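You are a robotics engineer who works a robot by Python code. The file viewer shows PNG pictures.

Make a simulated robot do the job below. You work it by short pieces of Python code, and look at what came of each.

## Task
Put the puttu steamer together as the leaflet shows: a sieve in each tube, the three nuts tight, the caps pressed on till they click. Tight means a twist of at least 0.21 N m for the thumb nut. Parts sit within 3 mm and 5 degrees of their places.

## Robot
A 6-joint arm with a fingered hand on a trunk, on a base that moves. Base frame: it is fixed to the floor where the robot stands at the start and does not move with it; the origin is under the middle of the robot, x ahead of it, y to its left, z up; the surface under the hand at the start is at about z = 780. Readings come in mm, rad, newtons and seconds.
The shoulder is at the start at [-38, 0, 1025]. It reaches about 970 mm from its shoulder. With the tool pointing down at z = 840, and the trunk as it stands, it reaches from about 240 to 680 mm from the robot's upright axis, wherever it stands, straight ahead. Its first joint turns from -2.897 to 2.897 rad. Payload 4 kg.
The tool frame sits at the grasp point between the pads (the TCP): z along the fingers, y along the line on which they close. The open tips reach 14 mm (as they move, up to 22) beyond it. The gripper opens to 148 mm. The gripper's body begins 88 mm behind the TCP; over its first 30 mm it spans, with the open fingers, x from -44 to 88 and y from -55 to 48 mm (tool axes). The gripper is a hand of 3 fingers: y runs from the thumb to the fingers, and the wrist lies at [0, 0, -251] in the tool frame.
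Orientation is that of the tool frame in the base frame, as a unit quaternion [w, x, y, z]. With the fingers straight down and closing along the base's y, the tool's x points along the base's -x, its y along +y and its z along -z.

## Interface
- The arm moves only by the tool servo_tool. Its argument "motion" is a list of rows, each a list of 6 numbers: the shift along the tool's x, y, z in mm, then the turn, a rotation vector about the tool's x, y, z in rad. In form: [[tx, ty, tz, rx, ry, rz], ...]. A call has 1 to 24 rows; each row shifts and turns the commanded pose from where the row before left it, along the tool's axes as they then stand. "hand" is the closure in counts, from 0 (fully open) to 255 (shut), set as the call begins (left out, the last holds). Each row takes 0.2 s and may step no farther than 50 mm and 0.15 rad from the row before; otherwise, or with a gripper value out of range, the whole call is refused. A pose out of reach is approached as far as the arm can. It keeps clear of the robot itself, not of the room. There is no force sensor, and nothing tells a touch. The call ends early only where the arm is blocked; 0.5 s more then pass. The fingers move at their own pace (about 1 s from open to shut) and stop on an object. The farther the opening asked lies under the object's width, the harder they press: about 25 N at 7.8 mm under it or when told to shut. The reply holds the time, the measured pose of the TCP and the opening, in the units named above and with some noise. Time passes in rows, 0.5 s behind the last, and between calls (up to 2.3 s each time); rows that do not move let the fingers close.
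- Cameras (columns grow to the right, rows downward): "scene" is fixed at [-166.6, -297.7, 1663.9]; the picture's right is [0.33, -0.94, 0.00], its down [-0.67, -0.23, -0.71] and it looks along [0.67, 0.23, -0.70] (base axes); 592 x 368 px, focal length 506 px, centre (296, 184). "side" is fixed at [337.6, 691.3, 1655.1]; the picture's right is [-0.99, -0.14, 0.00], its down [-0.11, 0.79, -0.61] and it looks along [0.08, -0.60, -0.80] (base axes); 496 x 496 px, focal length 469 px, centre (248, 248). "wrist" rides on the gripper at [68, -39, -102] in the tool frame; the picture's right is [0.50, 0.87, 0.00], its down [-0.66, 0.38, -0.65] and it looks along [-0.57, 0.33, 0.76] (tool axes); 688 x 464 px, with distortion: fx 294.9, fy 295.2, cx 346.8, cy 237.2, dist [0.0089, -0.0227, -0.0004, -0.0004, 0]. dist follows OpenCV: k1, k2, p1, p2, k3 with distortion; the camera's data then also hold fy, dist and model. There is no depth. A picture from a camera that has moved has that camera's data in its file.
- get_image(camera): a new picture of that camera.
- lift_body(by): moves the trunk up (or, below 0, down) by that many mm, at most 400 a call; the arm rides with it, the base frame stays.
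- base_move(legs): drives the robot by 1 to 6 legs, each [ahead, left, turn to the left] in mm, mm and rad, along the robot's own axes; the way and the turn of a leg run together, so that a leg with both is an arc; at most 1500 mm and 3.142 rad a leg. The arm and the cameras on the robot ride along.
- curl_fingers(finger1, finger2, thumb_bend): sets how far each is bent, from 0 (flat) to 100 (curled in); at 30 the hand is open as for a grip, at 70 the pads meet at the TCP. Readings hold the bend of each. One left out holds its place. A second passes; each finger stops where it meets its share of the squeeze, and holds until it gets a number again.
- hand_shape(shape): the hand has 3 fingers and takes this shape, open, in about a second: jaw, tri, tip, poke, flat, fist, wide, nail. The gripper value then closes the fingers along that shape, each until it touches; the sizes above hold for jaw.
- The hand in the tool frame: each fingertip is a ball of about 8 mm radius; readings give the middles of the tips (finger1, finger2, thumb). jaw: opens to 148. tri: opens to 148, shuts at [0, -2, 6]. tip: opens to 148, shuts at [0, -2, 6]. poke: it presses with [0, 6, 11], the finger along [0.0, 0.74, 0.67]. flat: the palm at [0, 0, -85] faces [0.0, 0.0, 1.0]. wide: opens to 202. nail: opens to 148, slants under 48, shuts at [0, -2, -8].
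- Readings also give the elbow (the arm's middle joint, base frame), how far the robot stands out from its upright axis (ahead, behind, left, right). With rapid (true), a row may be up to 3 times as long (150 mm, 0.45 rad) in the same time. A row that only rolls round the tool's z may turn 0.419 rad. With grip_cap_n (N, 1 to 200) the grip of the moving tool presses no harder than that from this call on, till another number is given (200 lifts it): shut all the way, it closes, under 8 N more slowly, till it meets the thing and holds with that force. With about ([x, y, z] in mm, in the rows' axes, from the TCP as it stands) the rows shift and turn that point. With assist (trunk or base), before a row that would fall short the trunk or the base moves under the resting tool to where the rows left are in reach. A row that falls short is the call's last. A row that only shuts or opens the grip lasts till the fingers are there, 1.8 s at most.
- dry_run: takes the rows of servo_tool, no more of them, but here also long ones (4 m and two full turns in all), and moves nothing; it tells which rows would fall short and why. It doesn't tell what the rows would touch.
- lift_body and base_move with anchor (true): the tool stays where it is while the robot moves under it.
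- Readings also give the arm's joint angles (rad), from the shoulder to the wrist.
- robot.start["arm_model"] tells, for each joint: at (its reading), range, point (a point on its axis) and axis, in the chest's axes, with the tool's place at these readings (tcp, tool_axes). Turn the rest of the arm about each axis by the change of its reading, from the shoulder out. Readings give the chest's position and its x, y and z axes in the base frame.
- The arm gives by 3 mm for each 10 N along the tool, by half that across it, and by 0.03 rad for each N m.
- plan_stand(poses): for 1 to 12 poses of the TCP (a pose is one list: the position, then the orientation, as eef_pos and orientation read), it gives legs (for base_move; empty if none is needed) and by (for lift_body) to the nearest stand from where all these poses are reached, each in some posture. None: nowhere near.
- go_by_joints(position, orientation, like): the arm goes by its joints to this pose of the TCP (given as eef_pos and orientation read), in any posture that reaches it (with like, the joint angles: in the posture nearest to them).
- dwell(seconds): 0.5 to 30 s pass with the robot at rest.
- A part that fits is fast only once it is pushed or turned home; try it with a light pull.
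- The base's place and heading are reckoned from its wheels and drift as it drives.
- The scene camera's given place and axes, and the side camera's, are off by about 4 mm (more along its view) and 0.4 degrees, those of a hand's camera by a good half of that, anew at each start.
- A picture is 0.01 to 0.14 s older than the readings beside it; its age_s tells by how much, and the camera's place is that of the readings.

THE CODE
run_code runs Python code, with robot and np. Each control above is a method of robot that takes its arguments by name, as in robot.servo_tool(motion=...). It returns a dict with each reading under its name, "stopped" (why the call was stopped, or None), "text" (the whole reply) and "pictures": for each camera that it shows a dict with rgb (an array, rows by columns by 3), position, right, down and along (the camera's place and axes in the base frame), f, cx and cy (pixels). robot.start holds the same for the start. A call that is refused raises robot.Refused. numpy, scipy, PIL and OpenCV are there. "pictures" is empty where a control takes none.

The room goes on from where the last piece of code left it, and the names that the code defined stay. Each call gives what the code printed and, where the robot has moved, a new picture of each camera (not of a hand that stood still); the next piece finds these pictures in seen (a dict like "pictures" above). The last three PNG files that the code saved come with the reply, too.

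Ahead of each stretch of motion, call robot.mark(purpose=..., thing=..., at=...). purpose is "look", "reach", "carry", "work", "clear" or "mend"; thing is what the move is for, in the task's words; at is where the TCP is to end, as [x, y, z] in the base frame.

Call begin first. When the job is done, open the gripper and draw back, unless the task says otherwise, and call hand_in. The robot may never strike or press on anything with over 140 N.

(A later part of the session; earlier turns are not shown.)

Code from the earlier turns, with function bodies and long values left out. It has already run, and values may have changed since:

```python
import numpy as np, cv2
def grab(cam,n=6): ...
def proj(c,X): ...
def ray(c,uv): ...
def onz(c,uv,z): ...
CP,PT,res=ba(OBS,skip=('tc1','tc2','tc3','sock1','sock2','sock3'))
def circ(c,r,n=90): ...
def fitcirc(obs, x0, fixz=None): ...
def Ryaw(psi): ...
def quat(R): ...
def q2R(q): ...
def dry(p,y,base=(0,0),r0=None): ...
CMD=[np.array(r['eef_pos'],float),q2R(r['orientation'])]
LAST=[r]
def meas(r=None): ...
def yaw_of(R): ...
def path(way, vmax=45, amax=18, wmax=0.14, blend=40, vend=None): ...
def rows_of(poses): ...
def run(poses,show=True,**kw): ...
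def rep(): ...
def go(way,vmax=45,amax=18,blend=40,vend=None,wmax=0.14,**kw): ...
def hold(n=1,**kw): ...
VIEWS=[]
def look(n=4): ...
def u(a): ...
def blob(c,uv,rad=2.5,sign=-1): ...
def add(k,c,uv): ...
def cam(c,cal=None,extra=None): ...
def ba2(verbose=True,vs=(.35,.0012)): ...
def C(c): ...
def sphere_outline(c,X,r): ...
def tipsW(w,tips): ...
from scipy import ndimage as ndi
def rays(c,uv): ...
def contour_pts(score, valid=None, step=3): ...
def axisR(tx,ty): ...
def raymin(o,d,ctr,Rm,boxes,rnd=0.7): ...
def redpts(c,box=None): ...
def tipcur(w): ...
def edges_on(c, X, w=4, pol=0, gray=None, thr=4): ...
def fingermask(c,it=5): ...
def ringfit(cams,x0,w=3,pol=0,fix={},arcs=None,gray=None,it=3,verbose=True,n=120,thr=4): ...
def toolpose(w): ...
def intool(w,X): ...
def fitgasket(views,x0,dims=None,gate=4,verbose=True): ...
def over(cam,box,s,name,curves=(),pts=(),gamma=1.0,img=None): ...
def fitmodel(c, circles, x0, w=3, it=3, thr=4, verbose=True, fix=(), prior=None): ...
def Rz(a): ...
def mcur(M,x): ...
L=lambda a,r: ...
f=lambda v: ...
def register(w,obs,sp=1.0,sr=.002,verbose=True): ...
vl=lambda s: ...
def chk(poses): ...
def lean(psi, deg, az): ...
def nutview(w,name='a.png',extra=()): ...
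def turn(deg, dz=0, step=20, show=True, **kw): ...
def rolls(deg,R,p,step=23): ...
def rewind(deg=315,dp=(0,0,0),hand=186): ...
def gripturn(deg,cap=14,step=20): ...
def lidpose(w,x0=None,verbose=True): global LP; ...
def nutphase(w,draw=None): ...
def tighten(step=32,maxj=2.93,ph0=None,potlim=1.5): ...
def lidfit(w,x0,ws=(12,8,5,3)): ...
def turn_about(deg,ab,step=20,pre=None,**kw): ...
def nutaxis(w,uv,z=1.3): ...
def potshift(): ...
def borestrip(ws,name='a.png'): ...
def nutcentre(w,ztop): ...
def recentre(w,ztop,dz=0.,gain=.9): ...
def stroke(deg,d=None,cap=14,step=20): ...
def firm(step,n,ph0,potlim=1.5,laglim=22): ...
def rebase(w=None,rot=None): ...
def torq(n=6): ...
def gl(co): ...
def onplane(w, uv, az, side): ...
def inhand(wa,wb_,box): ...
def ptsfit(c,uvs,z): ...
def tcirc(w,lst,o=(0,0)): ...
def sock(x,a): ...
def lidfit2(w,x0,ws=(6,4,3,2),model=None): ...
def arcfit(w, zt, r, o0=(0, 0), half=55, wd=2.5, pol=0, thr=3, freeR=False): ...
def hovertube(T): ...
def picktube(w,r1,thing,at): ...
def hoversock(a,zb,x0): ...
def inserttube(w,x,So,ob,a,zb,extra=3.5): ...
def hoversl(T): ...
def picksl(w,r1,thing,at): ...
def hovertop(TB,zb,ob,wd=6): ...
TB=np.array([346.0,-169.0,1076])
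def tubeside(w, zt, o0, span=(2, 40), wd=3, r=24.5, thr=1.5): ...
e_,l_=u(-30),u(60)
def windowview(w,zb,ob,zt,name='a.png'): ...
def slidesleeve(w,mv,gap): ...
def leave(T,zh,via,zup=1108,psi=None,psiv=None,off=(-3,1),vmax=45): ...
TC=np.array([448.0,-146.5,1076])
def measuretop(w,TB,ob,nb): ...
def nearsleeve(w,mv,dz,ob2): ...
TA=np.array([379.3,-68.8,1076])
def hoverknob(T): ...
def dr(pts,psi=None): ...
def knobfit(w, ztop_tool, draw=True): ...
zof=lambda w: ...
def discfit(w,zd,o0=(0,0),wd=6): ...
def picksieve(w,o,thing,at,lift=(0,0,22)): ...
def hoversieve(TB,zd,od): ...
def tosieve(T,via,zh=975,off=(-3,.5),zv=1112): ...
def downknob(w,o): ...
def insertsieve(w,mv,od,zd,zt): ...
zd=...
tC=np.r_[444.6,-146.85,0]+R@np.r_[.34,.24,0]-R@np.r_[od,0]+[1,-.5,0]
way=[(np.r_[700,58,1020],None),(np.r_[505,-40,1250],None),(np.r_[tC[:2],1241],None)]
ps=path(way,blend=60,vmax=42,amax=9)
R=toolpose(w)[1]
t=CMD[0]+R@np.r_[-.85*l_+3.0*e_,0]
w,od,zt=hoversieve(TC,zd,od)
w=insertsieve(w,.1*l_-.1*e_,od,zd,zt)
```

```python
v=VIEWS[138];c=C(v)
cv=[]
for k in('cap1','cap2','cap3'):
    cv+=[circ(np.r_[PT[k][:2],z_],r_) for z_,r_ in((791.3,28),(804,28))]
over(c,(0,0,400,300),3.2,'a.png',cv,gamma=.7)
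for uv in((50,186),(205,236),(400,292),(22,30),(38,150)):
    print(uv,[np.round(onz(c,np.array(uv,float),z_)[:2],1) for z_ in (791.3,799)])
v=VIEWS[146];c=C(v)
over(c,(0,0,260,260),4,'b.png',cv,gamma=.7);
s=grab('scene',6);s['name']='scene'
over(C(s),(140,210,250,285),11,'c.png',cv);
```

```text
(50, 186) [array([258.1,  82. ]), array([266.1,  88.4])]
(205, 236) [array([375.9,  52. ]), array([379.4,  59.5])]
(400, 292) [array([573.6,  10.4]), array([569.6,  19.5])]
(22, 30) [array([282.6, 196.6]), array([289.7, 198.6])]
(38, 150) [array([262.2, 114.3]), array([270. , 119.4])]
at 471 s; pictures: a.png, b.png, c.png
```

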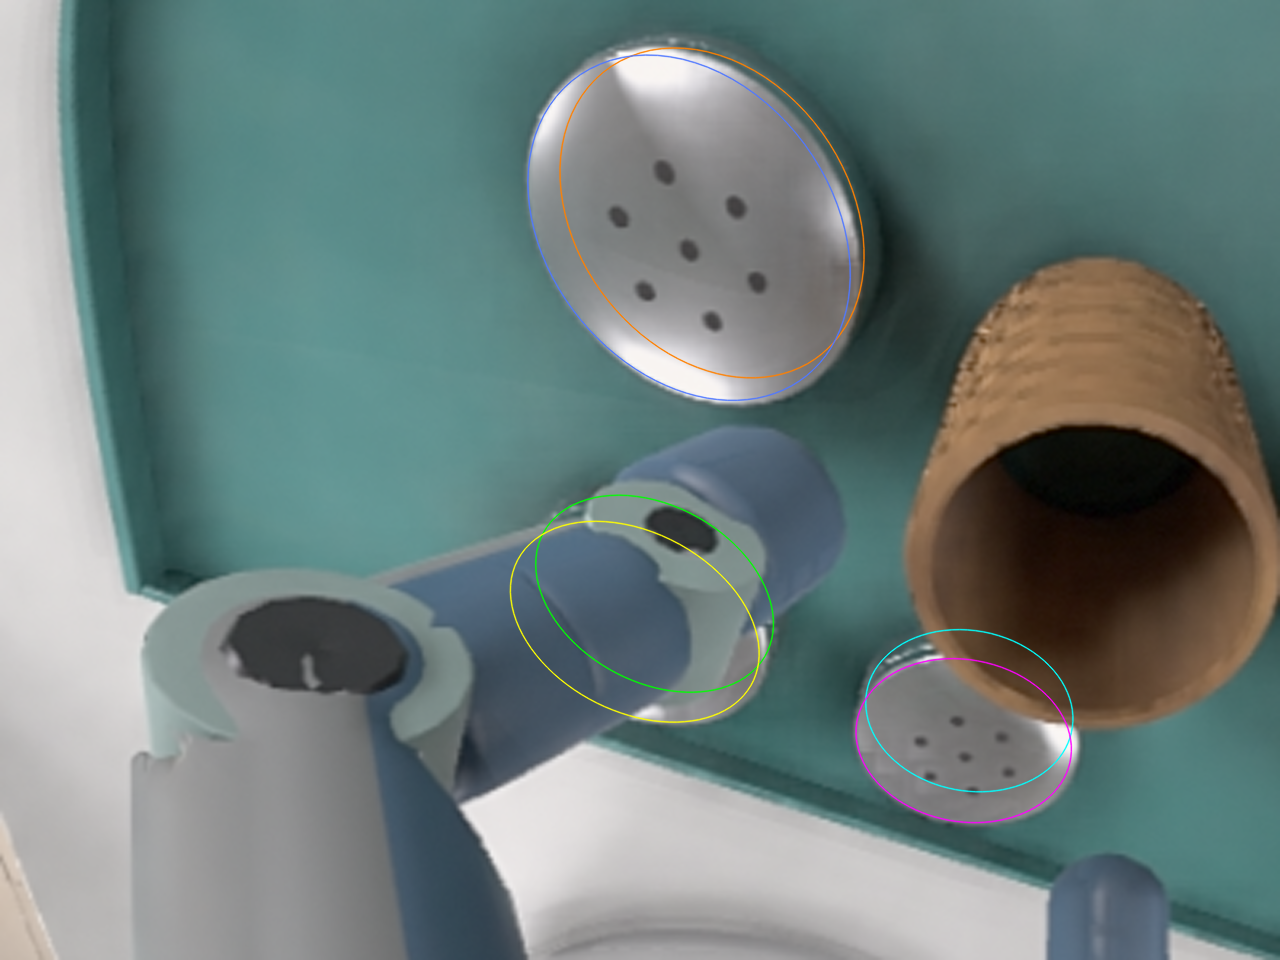

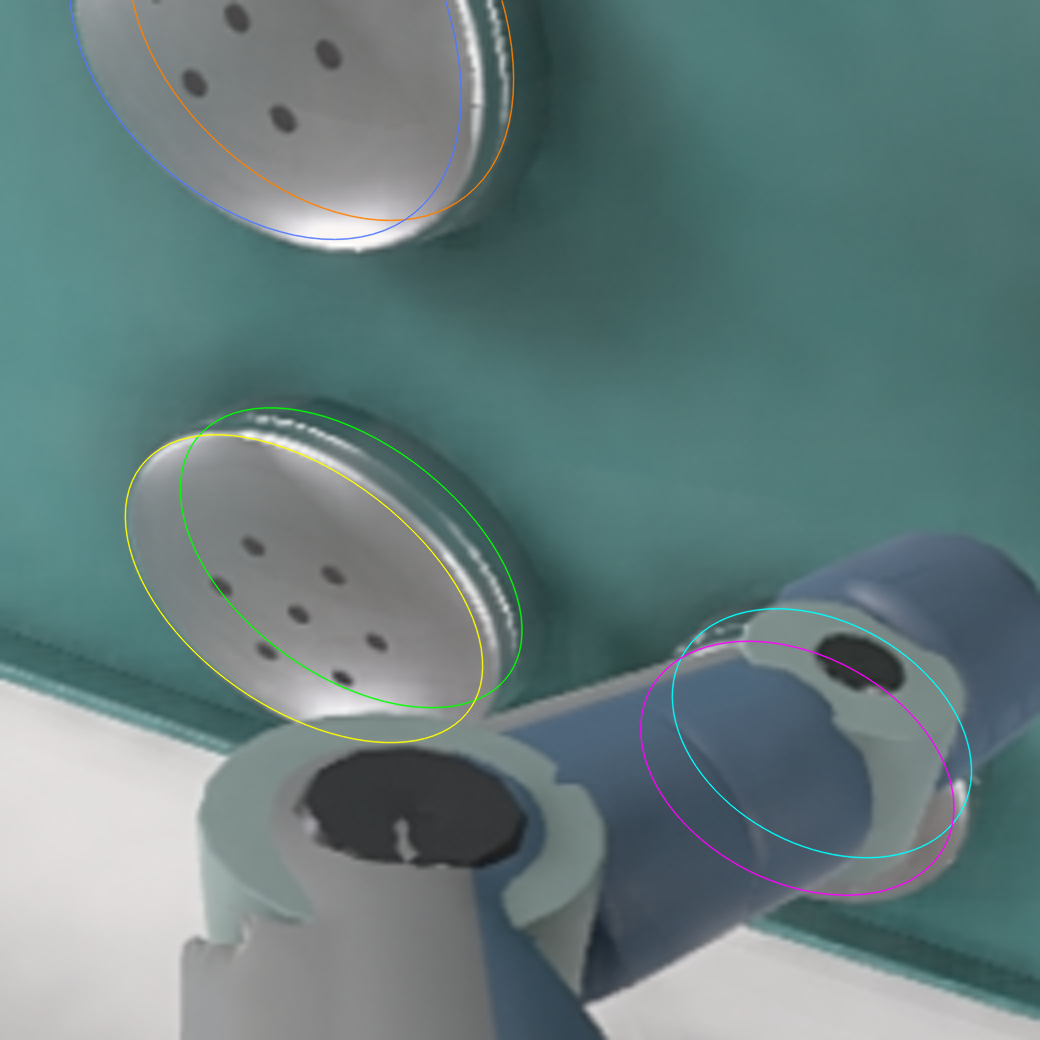

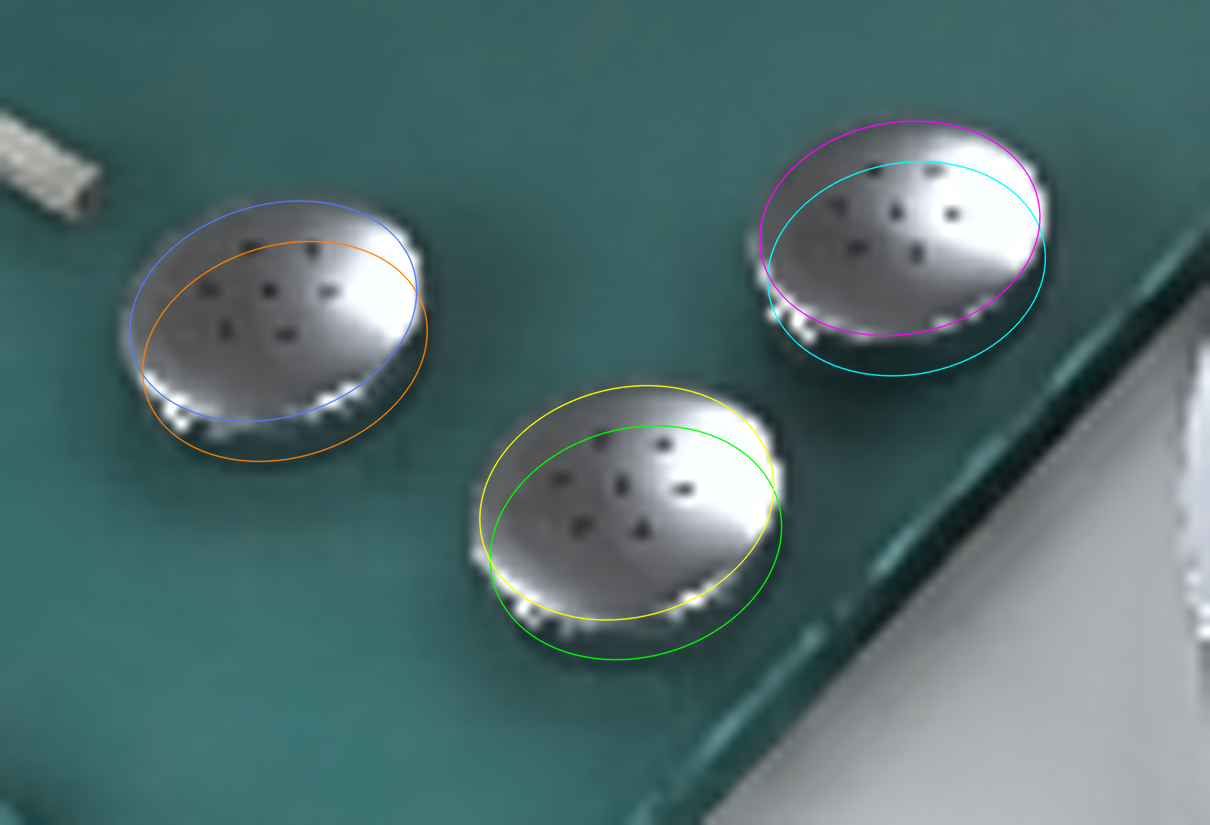

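```python
PSC=-74.
T=PT['cap3'];pa,Ra=CMD[0].copy(),CMD[1].copy()
for k in('cap1','cap2','cap3'):dr([[420,120,1100],[*PT[k][:2],900],[*PT[k][:2],805]],PSC)
ps=path([(np.r_[pa[:2],1120],Ra),(np.r_[430,35,1108],Ryaw(-96)),(np.r_[T[:2]+[-3,1],900],Ryaw(PSC)),(np.r_[T[:2]+[-3,1],838],Ryaw(PSC))],blend=24);print(len(ps))
def capcentre(w,ztop_tool,o0=(0,0),draw='a.png',quiet=False):
    c=C(w);p,R=toolpose(w);g=c['rgb'].mean(2).astype(np.float32)
    O=(c['position']-p)@R
    def at(uv,z):
        dv=ray(c,np.array(uv))@R;return (O+dv*(z-O[2])/dv[2])[:2]
    dog=cv2.GaussianBlur(np.log(g+10),(0,0),4)-cv2.GaussianBlur(np.log(g+10),(0,0),1.6)
    mx=(dog==ndi.maximum_filter(dog,7))&(dog>.08);ys,xs=np.nonzero(mx)
    P=np.array([at((x_,y_),ztop_tool) for x_,y_ in zip(xs,ys) if 290<x_<405 and 120<y_<270]);Q=np.array([(x_,y_) for x_,y_ in zip(xs,ys) if 290<x_<405 and 120<y_<270],float)
    best=None
    for i,q in enumerate(P):
        dd=np.linalg.norm(P-q,axis=1);nb=np.nonzero((dd>10)&(dd<14))[0];sc=len(nb)-np.linalg.norm(q-o0)*.15
        if best is None or sc>best[0]:best=(sc,i,nb)
    _,i,nb=best;uv=blob(c,Q[i],rad=6);o=at(uv,ztop_tool)
    ring=np.array([at(blob(c,Q[j],rad=6),ztop_tool+.5) for j in nb])
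    if not quiet:print('cap centre',o,'lat %.2f rad %.2f'%(o@l_,o@e_),'ring n',len(nb),'mean',ring.mean(0),'r %.2f'%np.linalg.norm(ring-o,axis=1).mean())
    if draw:over(c,(260,110,435,290),5,draw,tcirc(w,[(ztop_tool,1.5),(ztop_tool+5,29.5),(ztop_tool+17.8,29.5)],o),gamma=.8)
    return o
if chk(ps):
    robot.mark(purpose='clear',thing='third sieve',at=[448,-147,1120])
    hold(1,hand=224)
    robot.mark(purpose='reach',thing='first cap',at=[402,193,806])
    run(ps[:2],show=False);run(ps[2:],hand=131)
    w=look(5);o=capcentre(w,zof(w)-809.1)
    s=grab('scene',6);s['name']='scene'
    over(C(s),(240,145,360,265),7,'b.png',[])
```

```text
[np.float64(381.50464521400215), np.float64(104.88231860320928), 805] every row is in reach
[np.float64(460.9542869976567), np.float64(84.00299032582618), 805] every row is in reach
[np.float64(401.48671103973624), np.float64(192.73486969670026), 805] every row is in reach
15
every row is in reach
t 472.5 pos [ 445.9 -146.6 1088.5] err [ 0.69 -0.3  -1.7 ] rot err deg [-0.13  0.19 -0.36] yaw -109.0 w 18.8 tips [[13.5, 9.3, 4.5], [-14.6, 7.6, 5.5], [-0.3, -17.0, 5.8]] j [0.457, 0.187, 0.0, 1.813, 0.059, 1.035, -0.154]
t 476.5 pos [402.2 192.6 838.6] err [ 3.71 -1.13  0.6 ] rot err deg [ 0.14  0.18 -0.15] yaw -74.2 w 72.0 tips [[38.2, 22.1, 5.5], [-37.9, 22.1, 5.7], [-0.2, -43.8, 5.9]] j [-0.37, 0.557, 0.0, 2.168, -0.134, 0.311, 0.22]
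cap centre [-0.61 -0.05] lat -0.35 rad -0.50 ring n 7 mean [-2.59  1.11] r 12.42
at 476 s; pictures: scene, wrist, side, a.png, b.png
```

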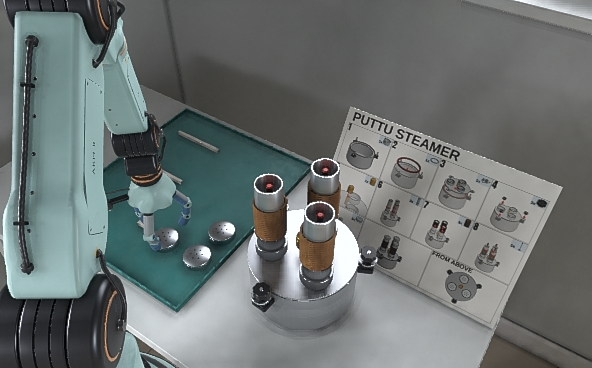

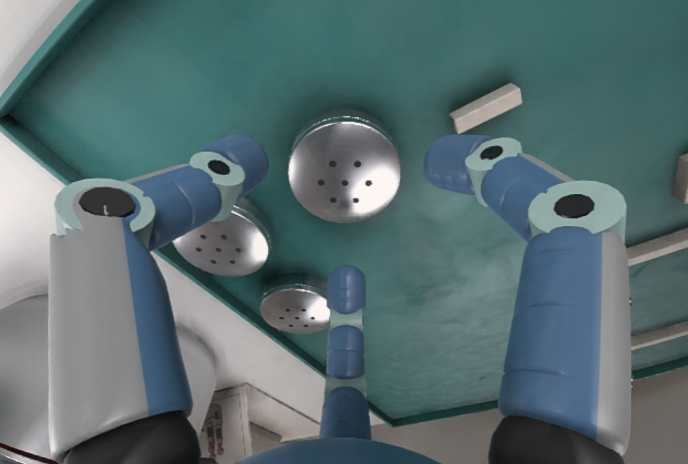

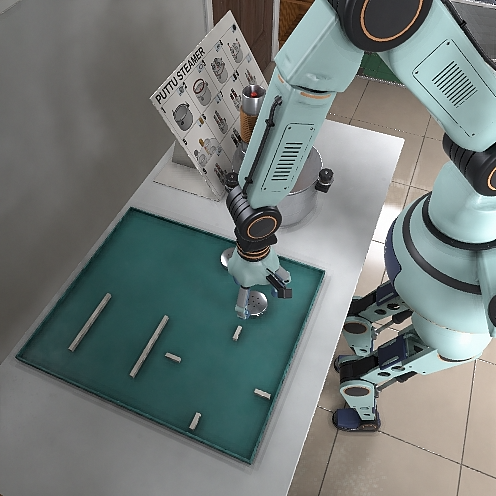

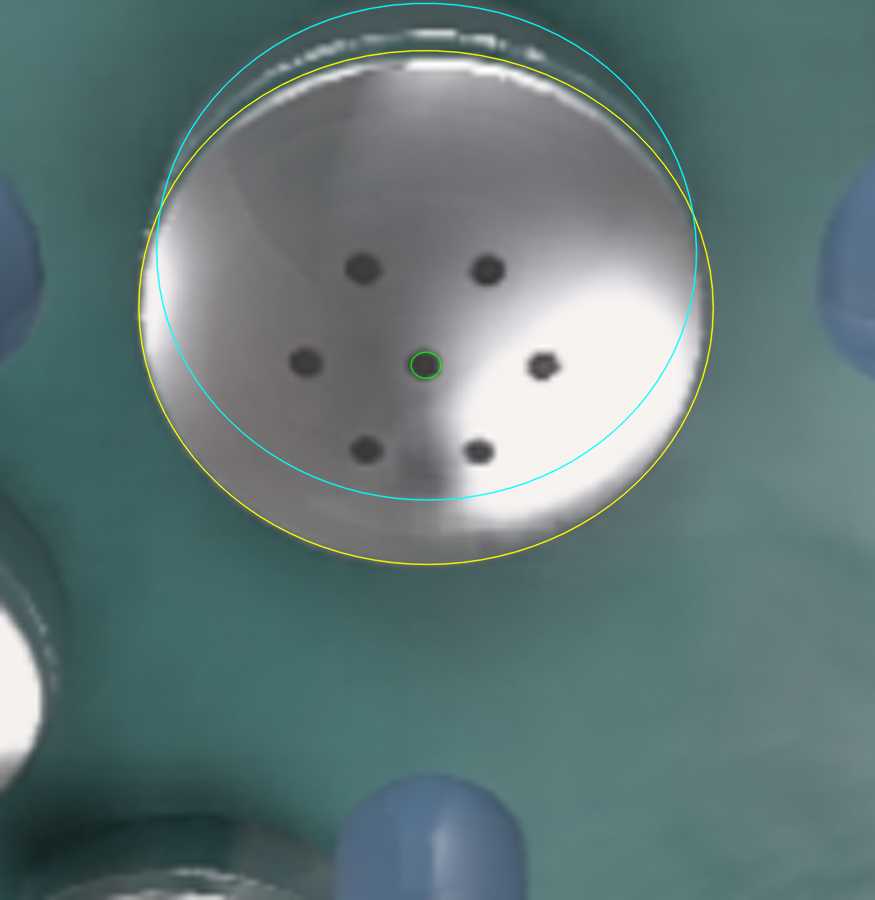

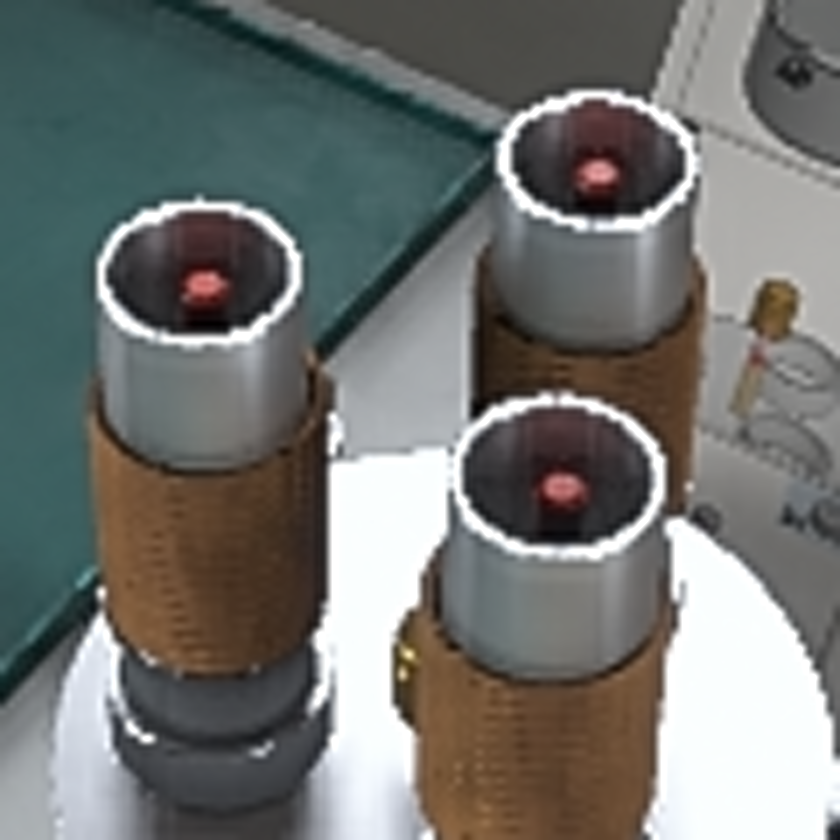

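```python
CBOX=(310,175,385,240)
def pickcap(w,o,thing,at):
    R=toolpose(w)[1];t=CMD[0]+R@np.r_[o,0];t[2]=806.0
    go([(t+[0,0,15],None),(t,None)],vmax=14,amax=8,blend=6)
    w=look(4);o=capcentre(w,zof(w)-809.1,draw=None);print('z',zof(w))
    dz=805.6-zof(w);mv=R@np.r_[o,0];mv[2]=dz if abs(dz)>1.2 else 0
    if np.linalg.norm(mv)>1.3:run([(CMD[0]+mv*.85,CMD[1])],show=False)
    hold(1,hand=255,grip_cap_n=22)
    w0=look(4);zc=zof(w0)-809.1;capcentre(w0,zc,draw='b.png')
    robot.mark(purpose='carry',thing=thing,at=at)
    go([(CMD[0]+[0,0,24],None)],vmax=10,amax=7,vend=8)
    w=look(4);oc=capcentre(w,zc);print('zc',zc,inhand(w0,w,CBOX))
    return w0,w,zc,oc
w0,w,zc,oc=pickcap(w,o,'first cap',[346,-169,1078])
```

```text
t 477.7 pos [402.4 192.9 805.8] err [ 3.79 -0.24 -0.2 ] rot err deg [ 0.23  0.11 -0.15] yaw -74.2 w 72.0 tips [[38.2, 22.1, 5.5], [-37.9, 22.1, 5.7], [-0.2, -43.8, 5.9]] j [-0.363, 0.644, 0.0, 2.147, -0.166, 0.243, 0.246]
cap centre [ 0.8  -1.31] lat -0.74 rad 1.35 ring n 7 mean [-1.14 -0.28] r 12.24
z 805.5203018529215
t 479.5 pos [400.6 192.9 805.8] err [ 3.25 -0.59 -0.2 ] rot err deg [ 0.07  0.09 -0.15] yaw -74.2 w 55.2 tips [[29.2, 16.9, 5.2], [-29.6, 17.7, 4.9], [-0.2, -33.0, 4.8]] j [-0.367, 0.642, 0.0, 2.15, -0.171, 0.241, 0.253]
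cap centre [0.12 1.05] lat 0.97 rad -0.43 ring n 7 mean [-1.7   1.71] r 11.86
t 480.8 pos [400.7 191.8 830. ] err [ 3.35 -1.69  0.  ] rot err deg [ 0.23  0.11 -0.15] yaw -74.2 w 53.7 tips [[29.2, 16.9, 5.2], [-29.2, 17.1, 5.1], [0.6, -32.9, 4.4]] j [-0.368, 0.578, 0.0, 2.168, -0.143, 0.288, 0.227]
cap centre [0.46 0.89] lat 1.00 rad -0.05 ring n 7 mean [-1.17  1.72] r 11.75
zc -3.7812351591134075 [ 0.69 -0.75]
at 481 s; pictures: scene, wrist, side, b.png, a.png
```

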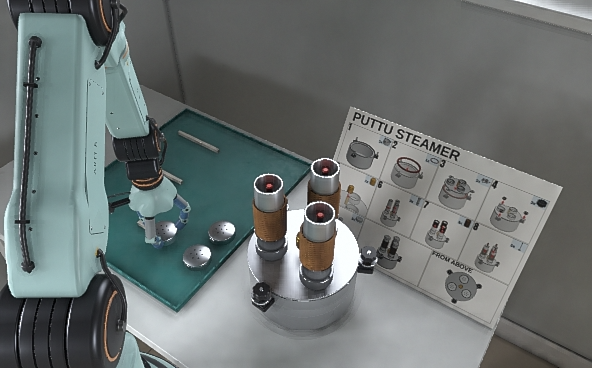

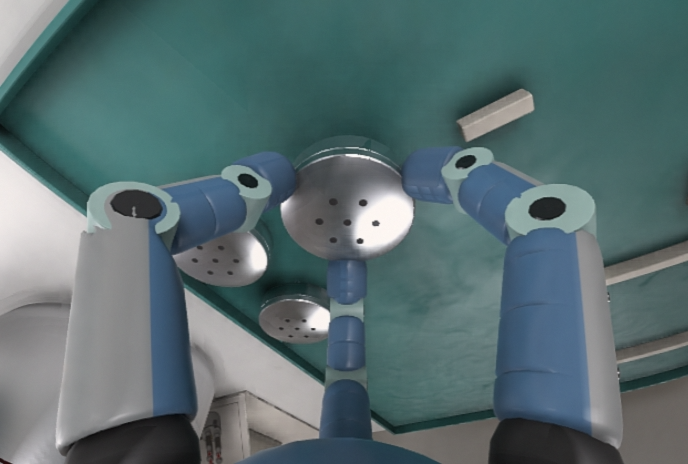

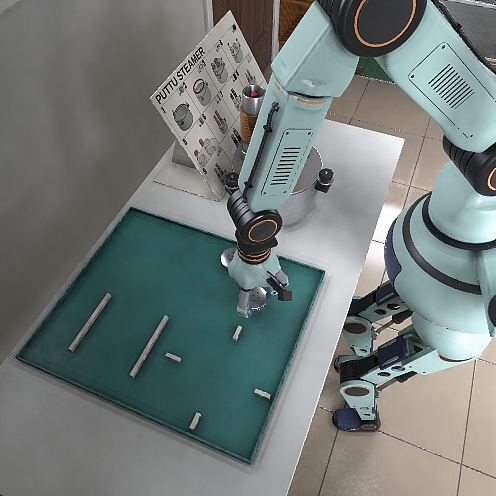

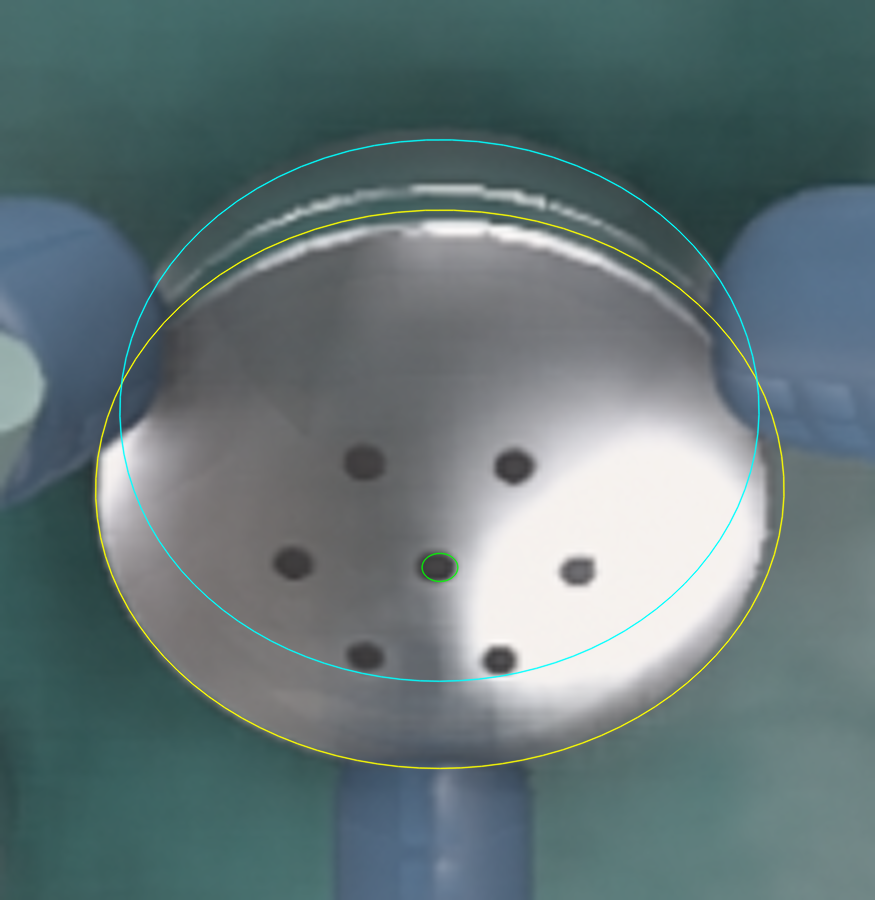

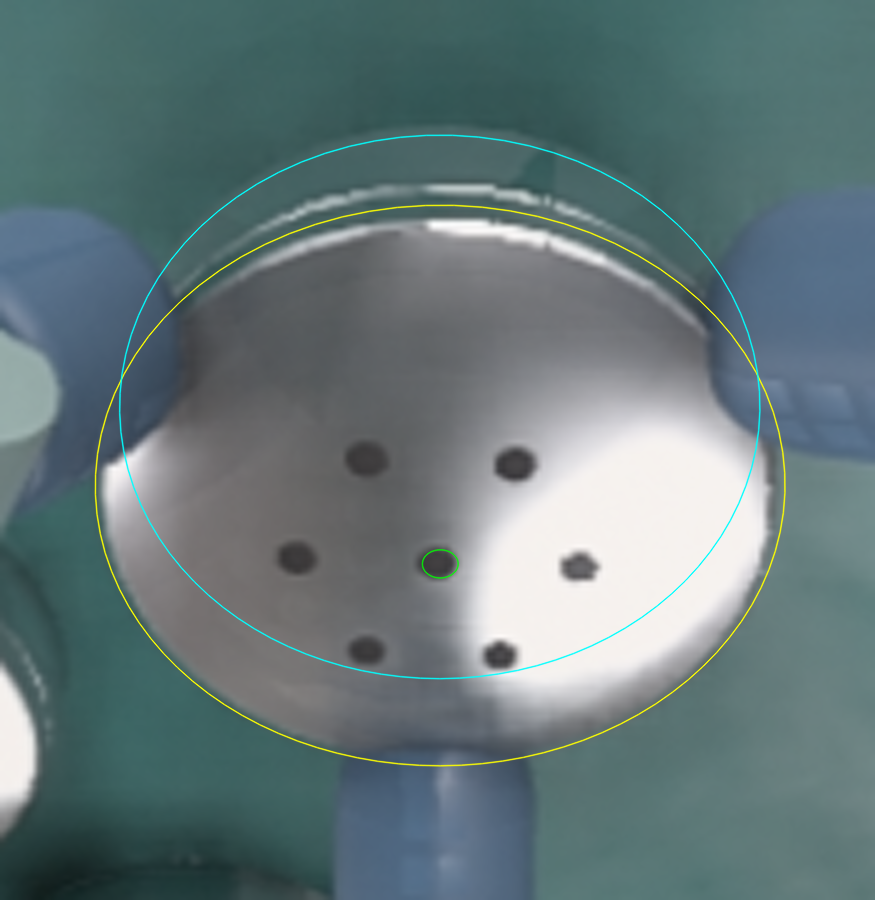

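```python
def hovercap(TB,zc,oc):
    w=look(5);c=C(w);p,R=toolpose(w);oc=capcentre(w,zc,oc,draw=None);zt=zof(w)-1076.5
    ob=arcfit(w,zc+17.8,29.5,oc+.8*e_,half=40,wd=2)
    ot=intool(w,TB)[:2]
    over(c,(270,70,425,270),5,'a.png',tcirc(w,[(zc+17.8,29.5)],ob)+tcirc(w,[(zt,24.4),(zt,22)],ot),gamma=.8)
    print('zt',zt,p,'skirt lat %.2f rad %.2f'%(ob@l_,ob@e_),'guess tube lat %.2f rad %.2f'%(ot@l_,ot@e_));return w,oc,ob,zt,ot
pa=CMD[0].copy();R=CMD[1];tB=np.r_[343.0,-167.9,0]-R@np.r_[oc,0]
way=[(np.r_[pa[:2]+[-1,-8],915],None),(np.r_[382,45,1124],None),(np.r_[tB[:2],1122],None)]
ps=path(way,blend=45,vmax=42,amax=12);print(len(ps))
if chk(ps):
    run(ps,hand=255,grip_cap_n=15);w,oc,ob,zt,ot=hovercap(TB,zc,oc)
```

```text
17
every row is in reach
t 484.7 pos [ 342.6 -169.3 1121.7] err [ 0.33 -0.72 -0.3 ] rot err deg [ 0.23  0.11 -0.15] yaw -74.2 w 53.2 tips [[29.2, 16.9, 5.2], [-30.4, 18.2, 4.4], [0.6, -32.9, 4.4]] j [0.646, -0.03, 0.0, 2.016, 0.084, 1.065, -0.96]
cap centre [0.47 0.65] lat 0.80 rad 0.08 ring n 6 mean [0.13 0.74] r 11.83
arc [1.03 0.58] r 29.50 n 45 med 0.08
zt 44.76635262318496 [ 344.02 -168.24 1120.83] skirt lat 1.02 rad 0.60 guess tube lat 0.80 rad -2.11
at 485 s; pictures: scene, wrist, side, a.png
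```

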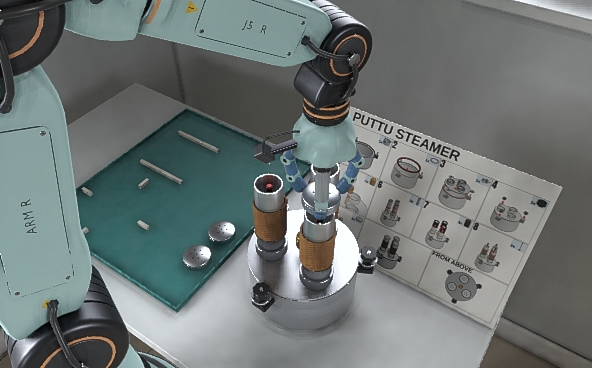

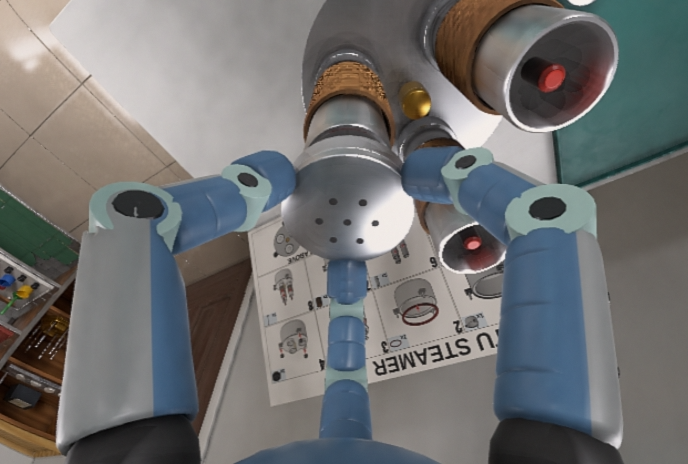

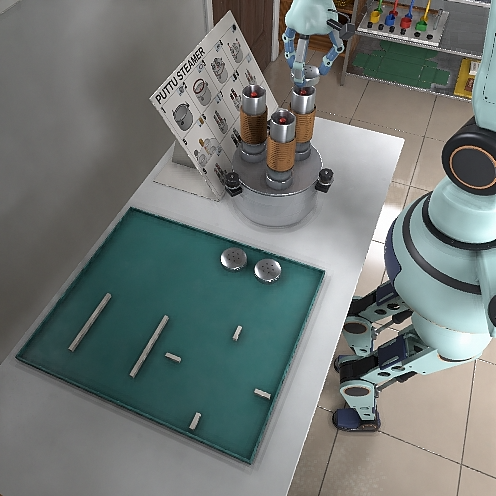

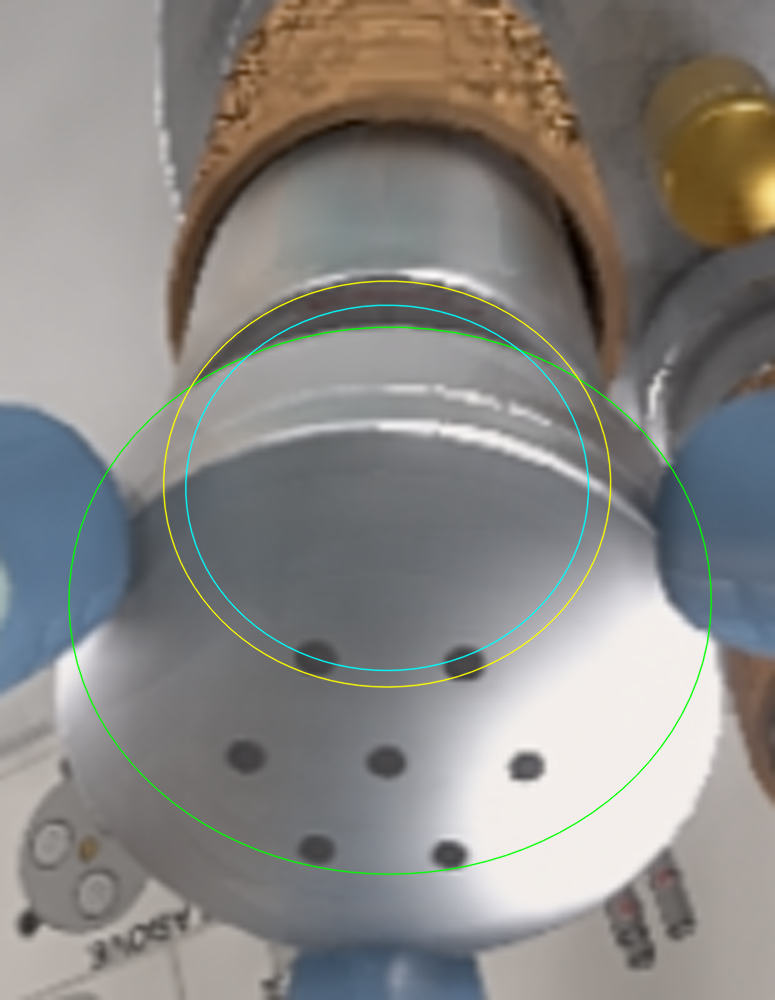

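```python
def rimz(w,Tn,name=None):
    c=C(w);r=ringfit([c],np.r_[Tn[:2],1076.5,24.4],w=6,fix={2:1076.5,3:24.4},thr=3,verbose=False)
    r=ringfit([c],r,w=2,fix={3:24.4},thr=3)
    if name:
        uv=proj(c,r[:3])[0];over(c,(uv[0]-75,uv[1]-75,uv[0]+75,uv[1]+75),6,name,[circ(r[:3],24.4),circ(r[:3],22)])
    return intool(w,r[:3])
print(rimz(w,TA,'b.png'))
def capoffset(w,zt,ot,ob,oc):
    oa=arcfit(w,zt,23.5,ot,half=50,wd=2.5,pol=0)
    q=tubeside(w,zt,oa,span=(6,28),wd=2.5)
    oo=(ob+oc)/2
    print('rim lat %.2f rad %.2f | cap lat %.2f rad %.2f'%(oa@l_,oa@e_,oo@l_,oo@e_))
    over(C(w),(295,100,400,165),10,'a.png',tcirc(w,[(zt,24.4),(zt,22),(zt+15,24.5)],oa),gamma=1.)
    return oa,q,oo
oa,q,oo=capoffset(w,zt,ot+1.2*e_+.6*l_,ob,oc)
```

```text
ring [ 380.95  -67.54 1074.73   24.4 ] n [117] med 0.11
[86.65 63.05 46.31]
arc [-0.07  1.13] r 23.50 n 45 med 0.05
flanks: lateral 0.97 radial 1.33 [[-0.3222, 0.0025, 40.0], [0.3398, 0.009, 40.0]]
rim lat 0.94 rad -0.62 | cap lat 0.91 rad 0.34
at 485 s; pictures: b.png, a.png
```

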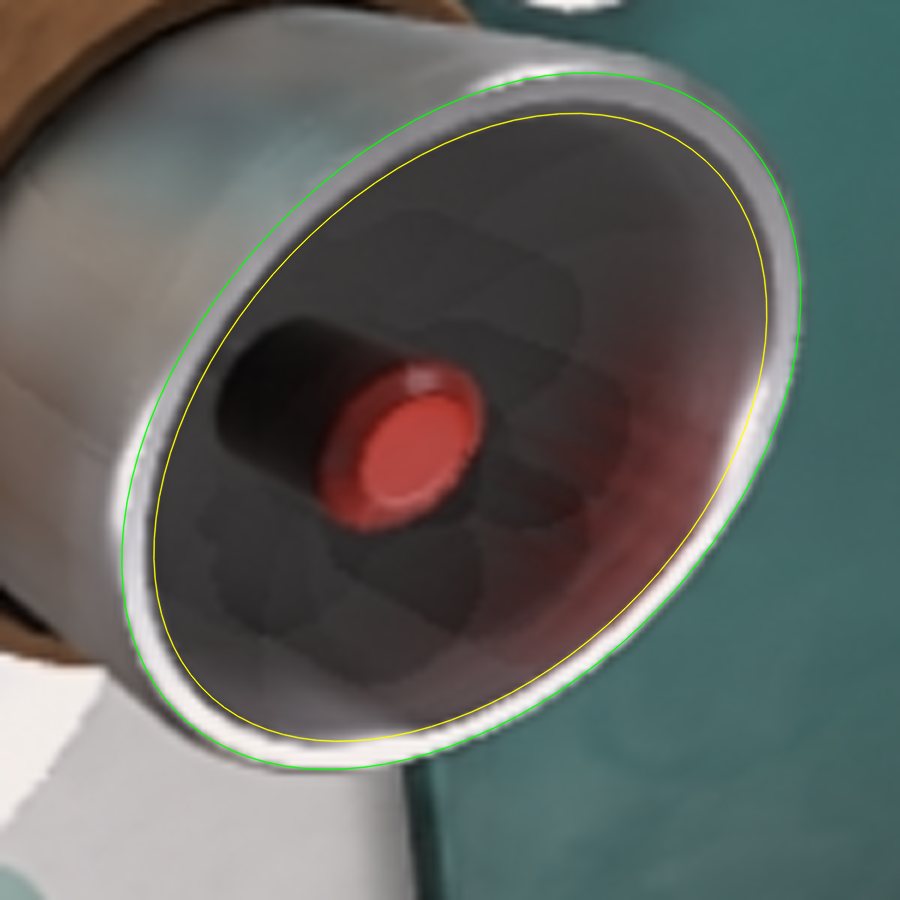

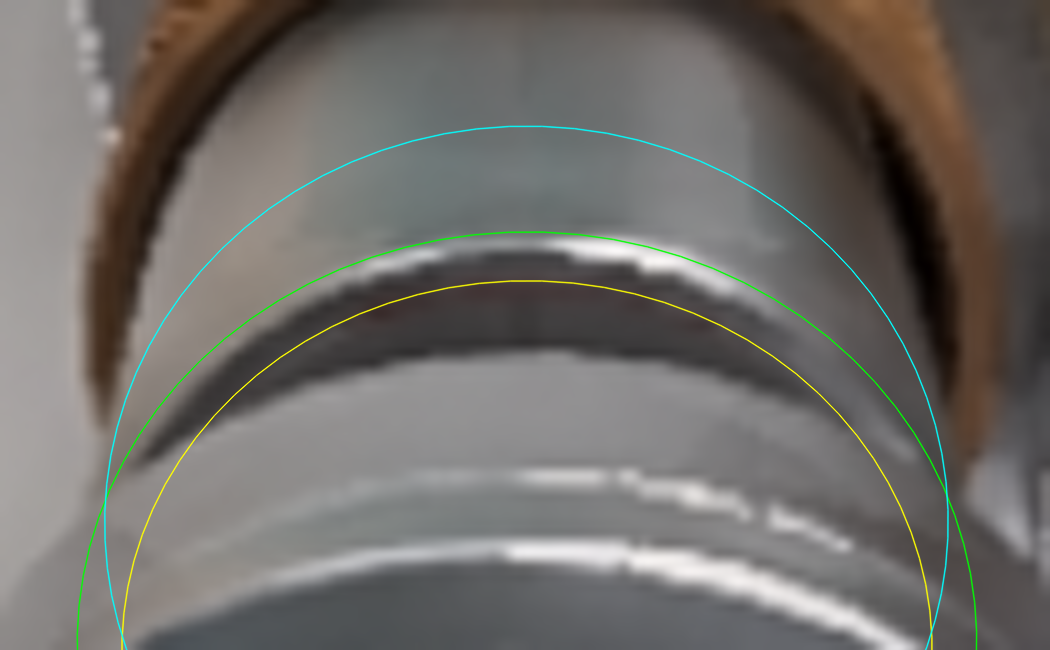

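```python
wh=w;R=toolpose(w)[1];t=CMD[0]+R@np.r_[-.75*e_,0];t[2]=CMD[0][2]-27.5
go([(t,None)],vmax=12,amax=8)
w=look(5);zt=zof(w)-1076.3;print(zt,rimz(w,TA),'moved in hand',inhand(wh,w,CBOX))
q=tubeside(w,zt,oo,span=(22,38),wd=2.5)
over(C(w),(280,80,415,200),7,'a.png',tcirc(w,[(zt+20,24.5),(zt+41,24.5),(zt+41,29.3)],oo),gamma=.9);
```

```text
t 485.9 pos [ 343.7 -169.7 1093.9] err [ 0.89 -0.6  -0.6 ] rot err deg [ 0.14  0.18 -0.15] yaw -74.2 w 52.5 tips [[29.2, 16.9, 5.2], [-30.4, 18.2, 4.4], [0.3, -32.4, 6.3]] j [0.641, 0.003, 0.0, 2.061, 0.086, 0.986, -0.962]
ring [ 380.36  -68.25 1075.41   24.4 ] n [120] med 0.11
17.570709125430085 [87.15 63.04 18.65] moved in hand [0.04 0.08]
flanks: lateral 1.36 radial 2.01 [[-0.3201, 0.0117, 40.0], [0.3481, 0.0005, 39.0]]
at 486 s; pictures: scene, wrist, side, a.png
```

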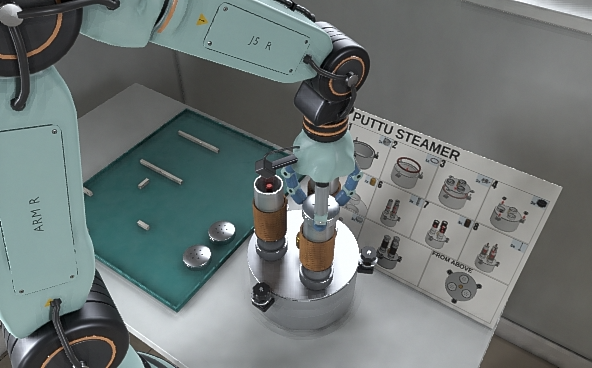

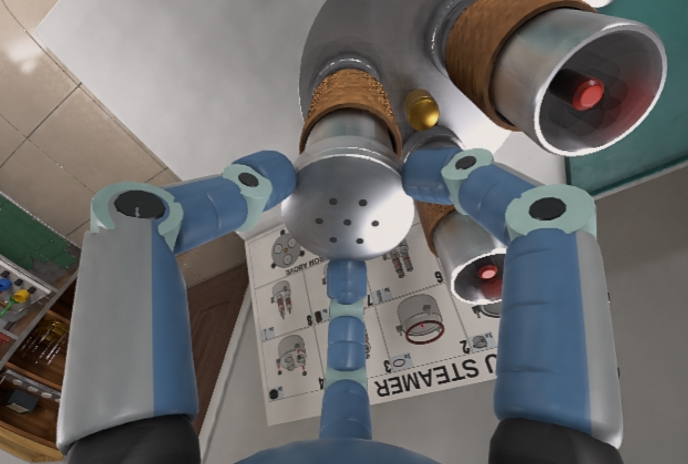

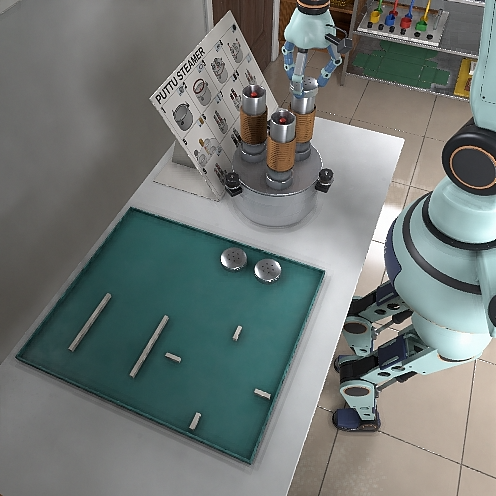

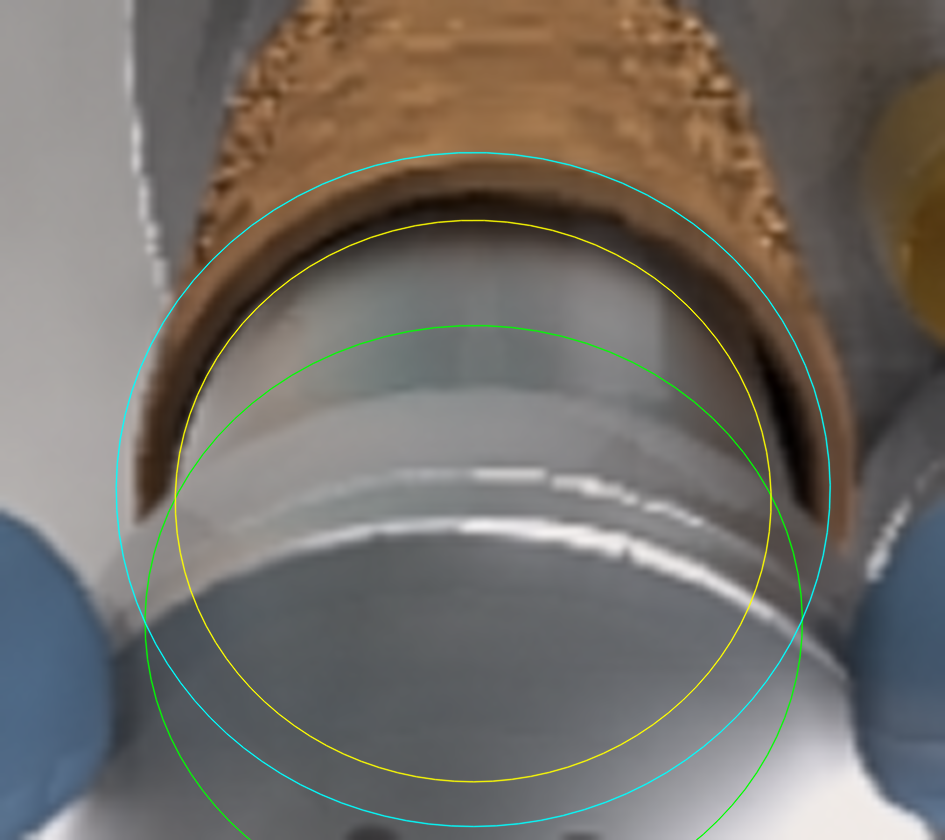

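```python
def capstate(wref,Tn,t0,z0):
    w=look(3);z=rimz(w,Tn)[2];sh=inhand(wref,w,CBOX);cm=t0[2]-CMD[0][2]
    print('   commanded %.1f went %.1f lag %.1f  cap in hand px'%(cm,z0-z,cm-(z0-z)),sh,'meas err z %.1f'%(meas()[0][2]-CMD[0][2]),LAST[0]['grip_width'],LAST[0]['fingertips']);return w,cm,z0-z,sh
robot.mark(purpose='work',thing='first cap',at=[345,-169,1079])
wref=w;z0=rimz(w,TA)[2];R=toolpose(w)[1];t0=CMD[0]+R@np.r_[.3*l_-.2*e_,0];t0[2]=CMD[0][2]
run([(t0+[0,0,-z_],CMD[1]) for z_ in (2.5,5,7.5,10)],hand=255,grip_cap_n=24,show=False)
w,cm,go_,sh=capstate(wref,TA,t0,z0)
if cm-go_<2.5:
    run([(t0+[0,0,-z_],CMD[1]) for z_ in (12.5,15)],show=False)
    w,cm,go_,sh=capstate(wref,TA,t0,z0)
over(C(w),(260,80,435,290),5,'a.png',[],gamma=.9);
```

```text
ring [ 380.36  -68.25 1075.41   24.4 ] n [120] med 0.11
ring [ 381.21  -67.42 1075.75   24.4 ] n [110] med 0.19
   commanded 10.0 went 9.6 lag 0.4  cap in hand px [ 0.94 -0.02] meas err z 0.0 52.1 [[29.2, 16.9, 5.2], [-28.7, 18.2, 5.9], [0.3, -30.8, 4.6]]
ring [ 382.17  -67.51 1075.03   24.4 ] n [105] med 0.15
   commanded 15.0 went 11.0 lag 4.0  cap in hand px [1.06 0.44] meas err z 2.7 52.4 [[29.2, 16.9, 5.2], [-28.7, 18.2, 5.9], [0.3, -30.8, 4.6]]
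at 488 s; pictures: scene, wrist, side, a.png
```

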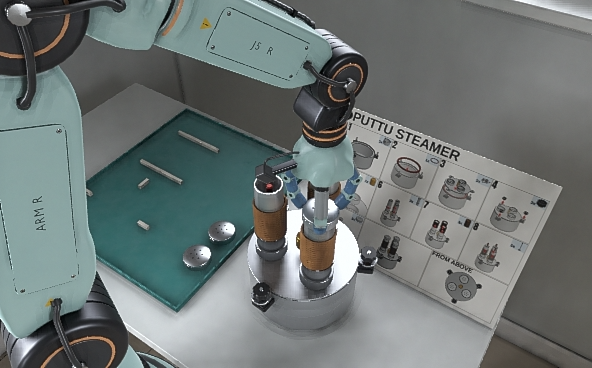

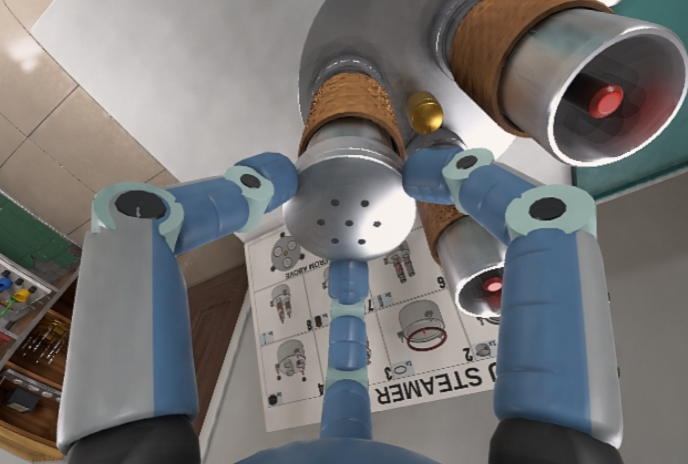

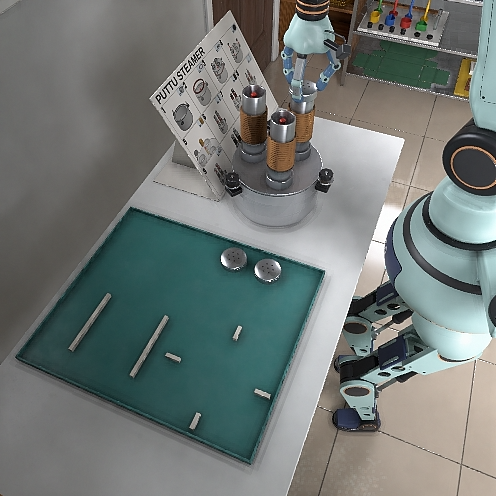

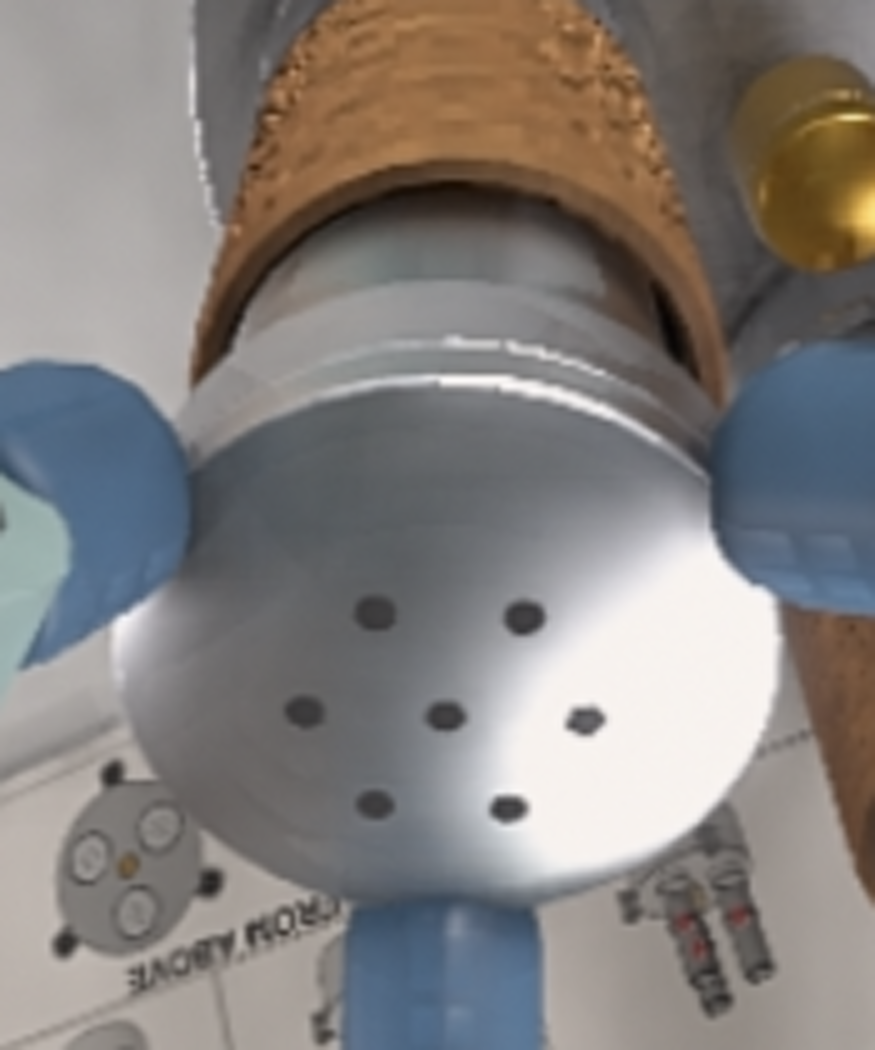

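```python
for z_ in (18,21,24):
    g0=go_-sh[1]*.55
    run([(t0+[0,0,-z_],CMD[1])],show=False)
    w,cm,go_,sh=capstate(wref,TA,t0,z0)
    if go_-sh[1]*.55-g0>1.5 or abs(sh[1])>6:break
over(C(w),(260,80,435,290),5,'a.png',[],gamma=.9);
```

```text
ring [ 381.06  -68.01 1076.25   24.4 ] n [104] med 0.11
   commanded 18.0 went 11.7 lag 6.3  cap in hand px [0.63 0.28] meas err z 6.3 53.6 [[29.9, 16.4, 5.4], [-28.6, 17.1, 5.3], [-0.4, -32.8, 4.6]]
ring [ 380.96  -67.99 1076.29   24.4 ] n [103] med 0.11
   commanded 21.0 went 12.2 lag 8.8  cap in hand px [0.18 0.21] meas err z 8.9 54.9 [[29.9, 16.4, 5.4], [-29.1, 17.5, 3.4], [-0.1, -31.9, 4.4]]
ring [ 380.88  -67.54 1076.22   24.4 ] n [101] med 0.13
   commanded 24.0 went 12.5 lag 11.5  cap in hand px [0.23 0.22] meas err z 12.1 55.3 [[29.9, 16.4, 5.4], [-27.5, 16.4, 3.5], [-0.1, -31.9, 4.4]]
at 489 s; pictures: scene, wrist, side, a.png
```

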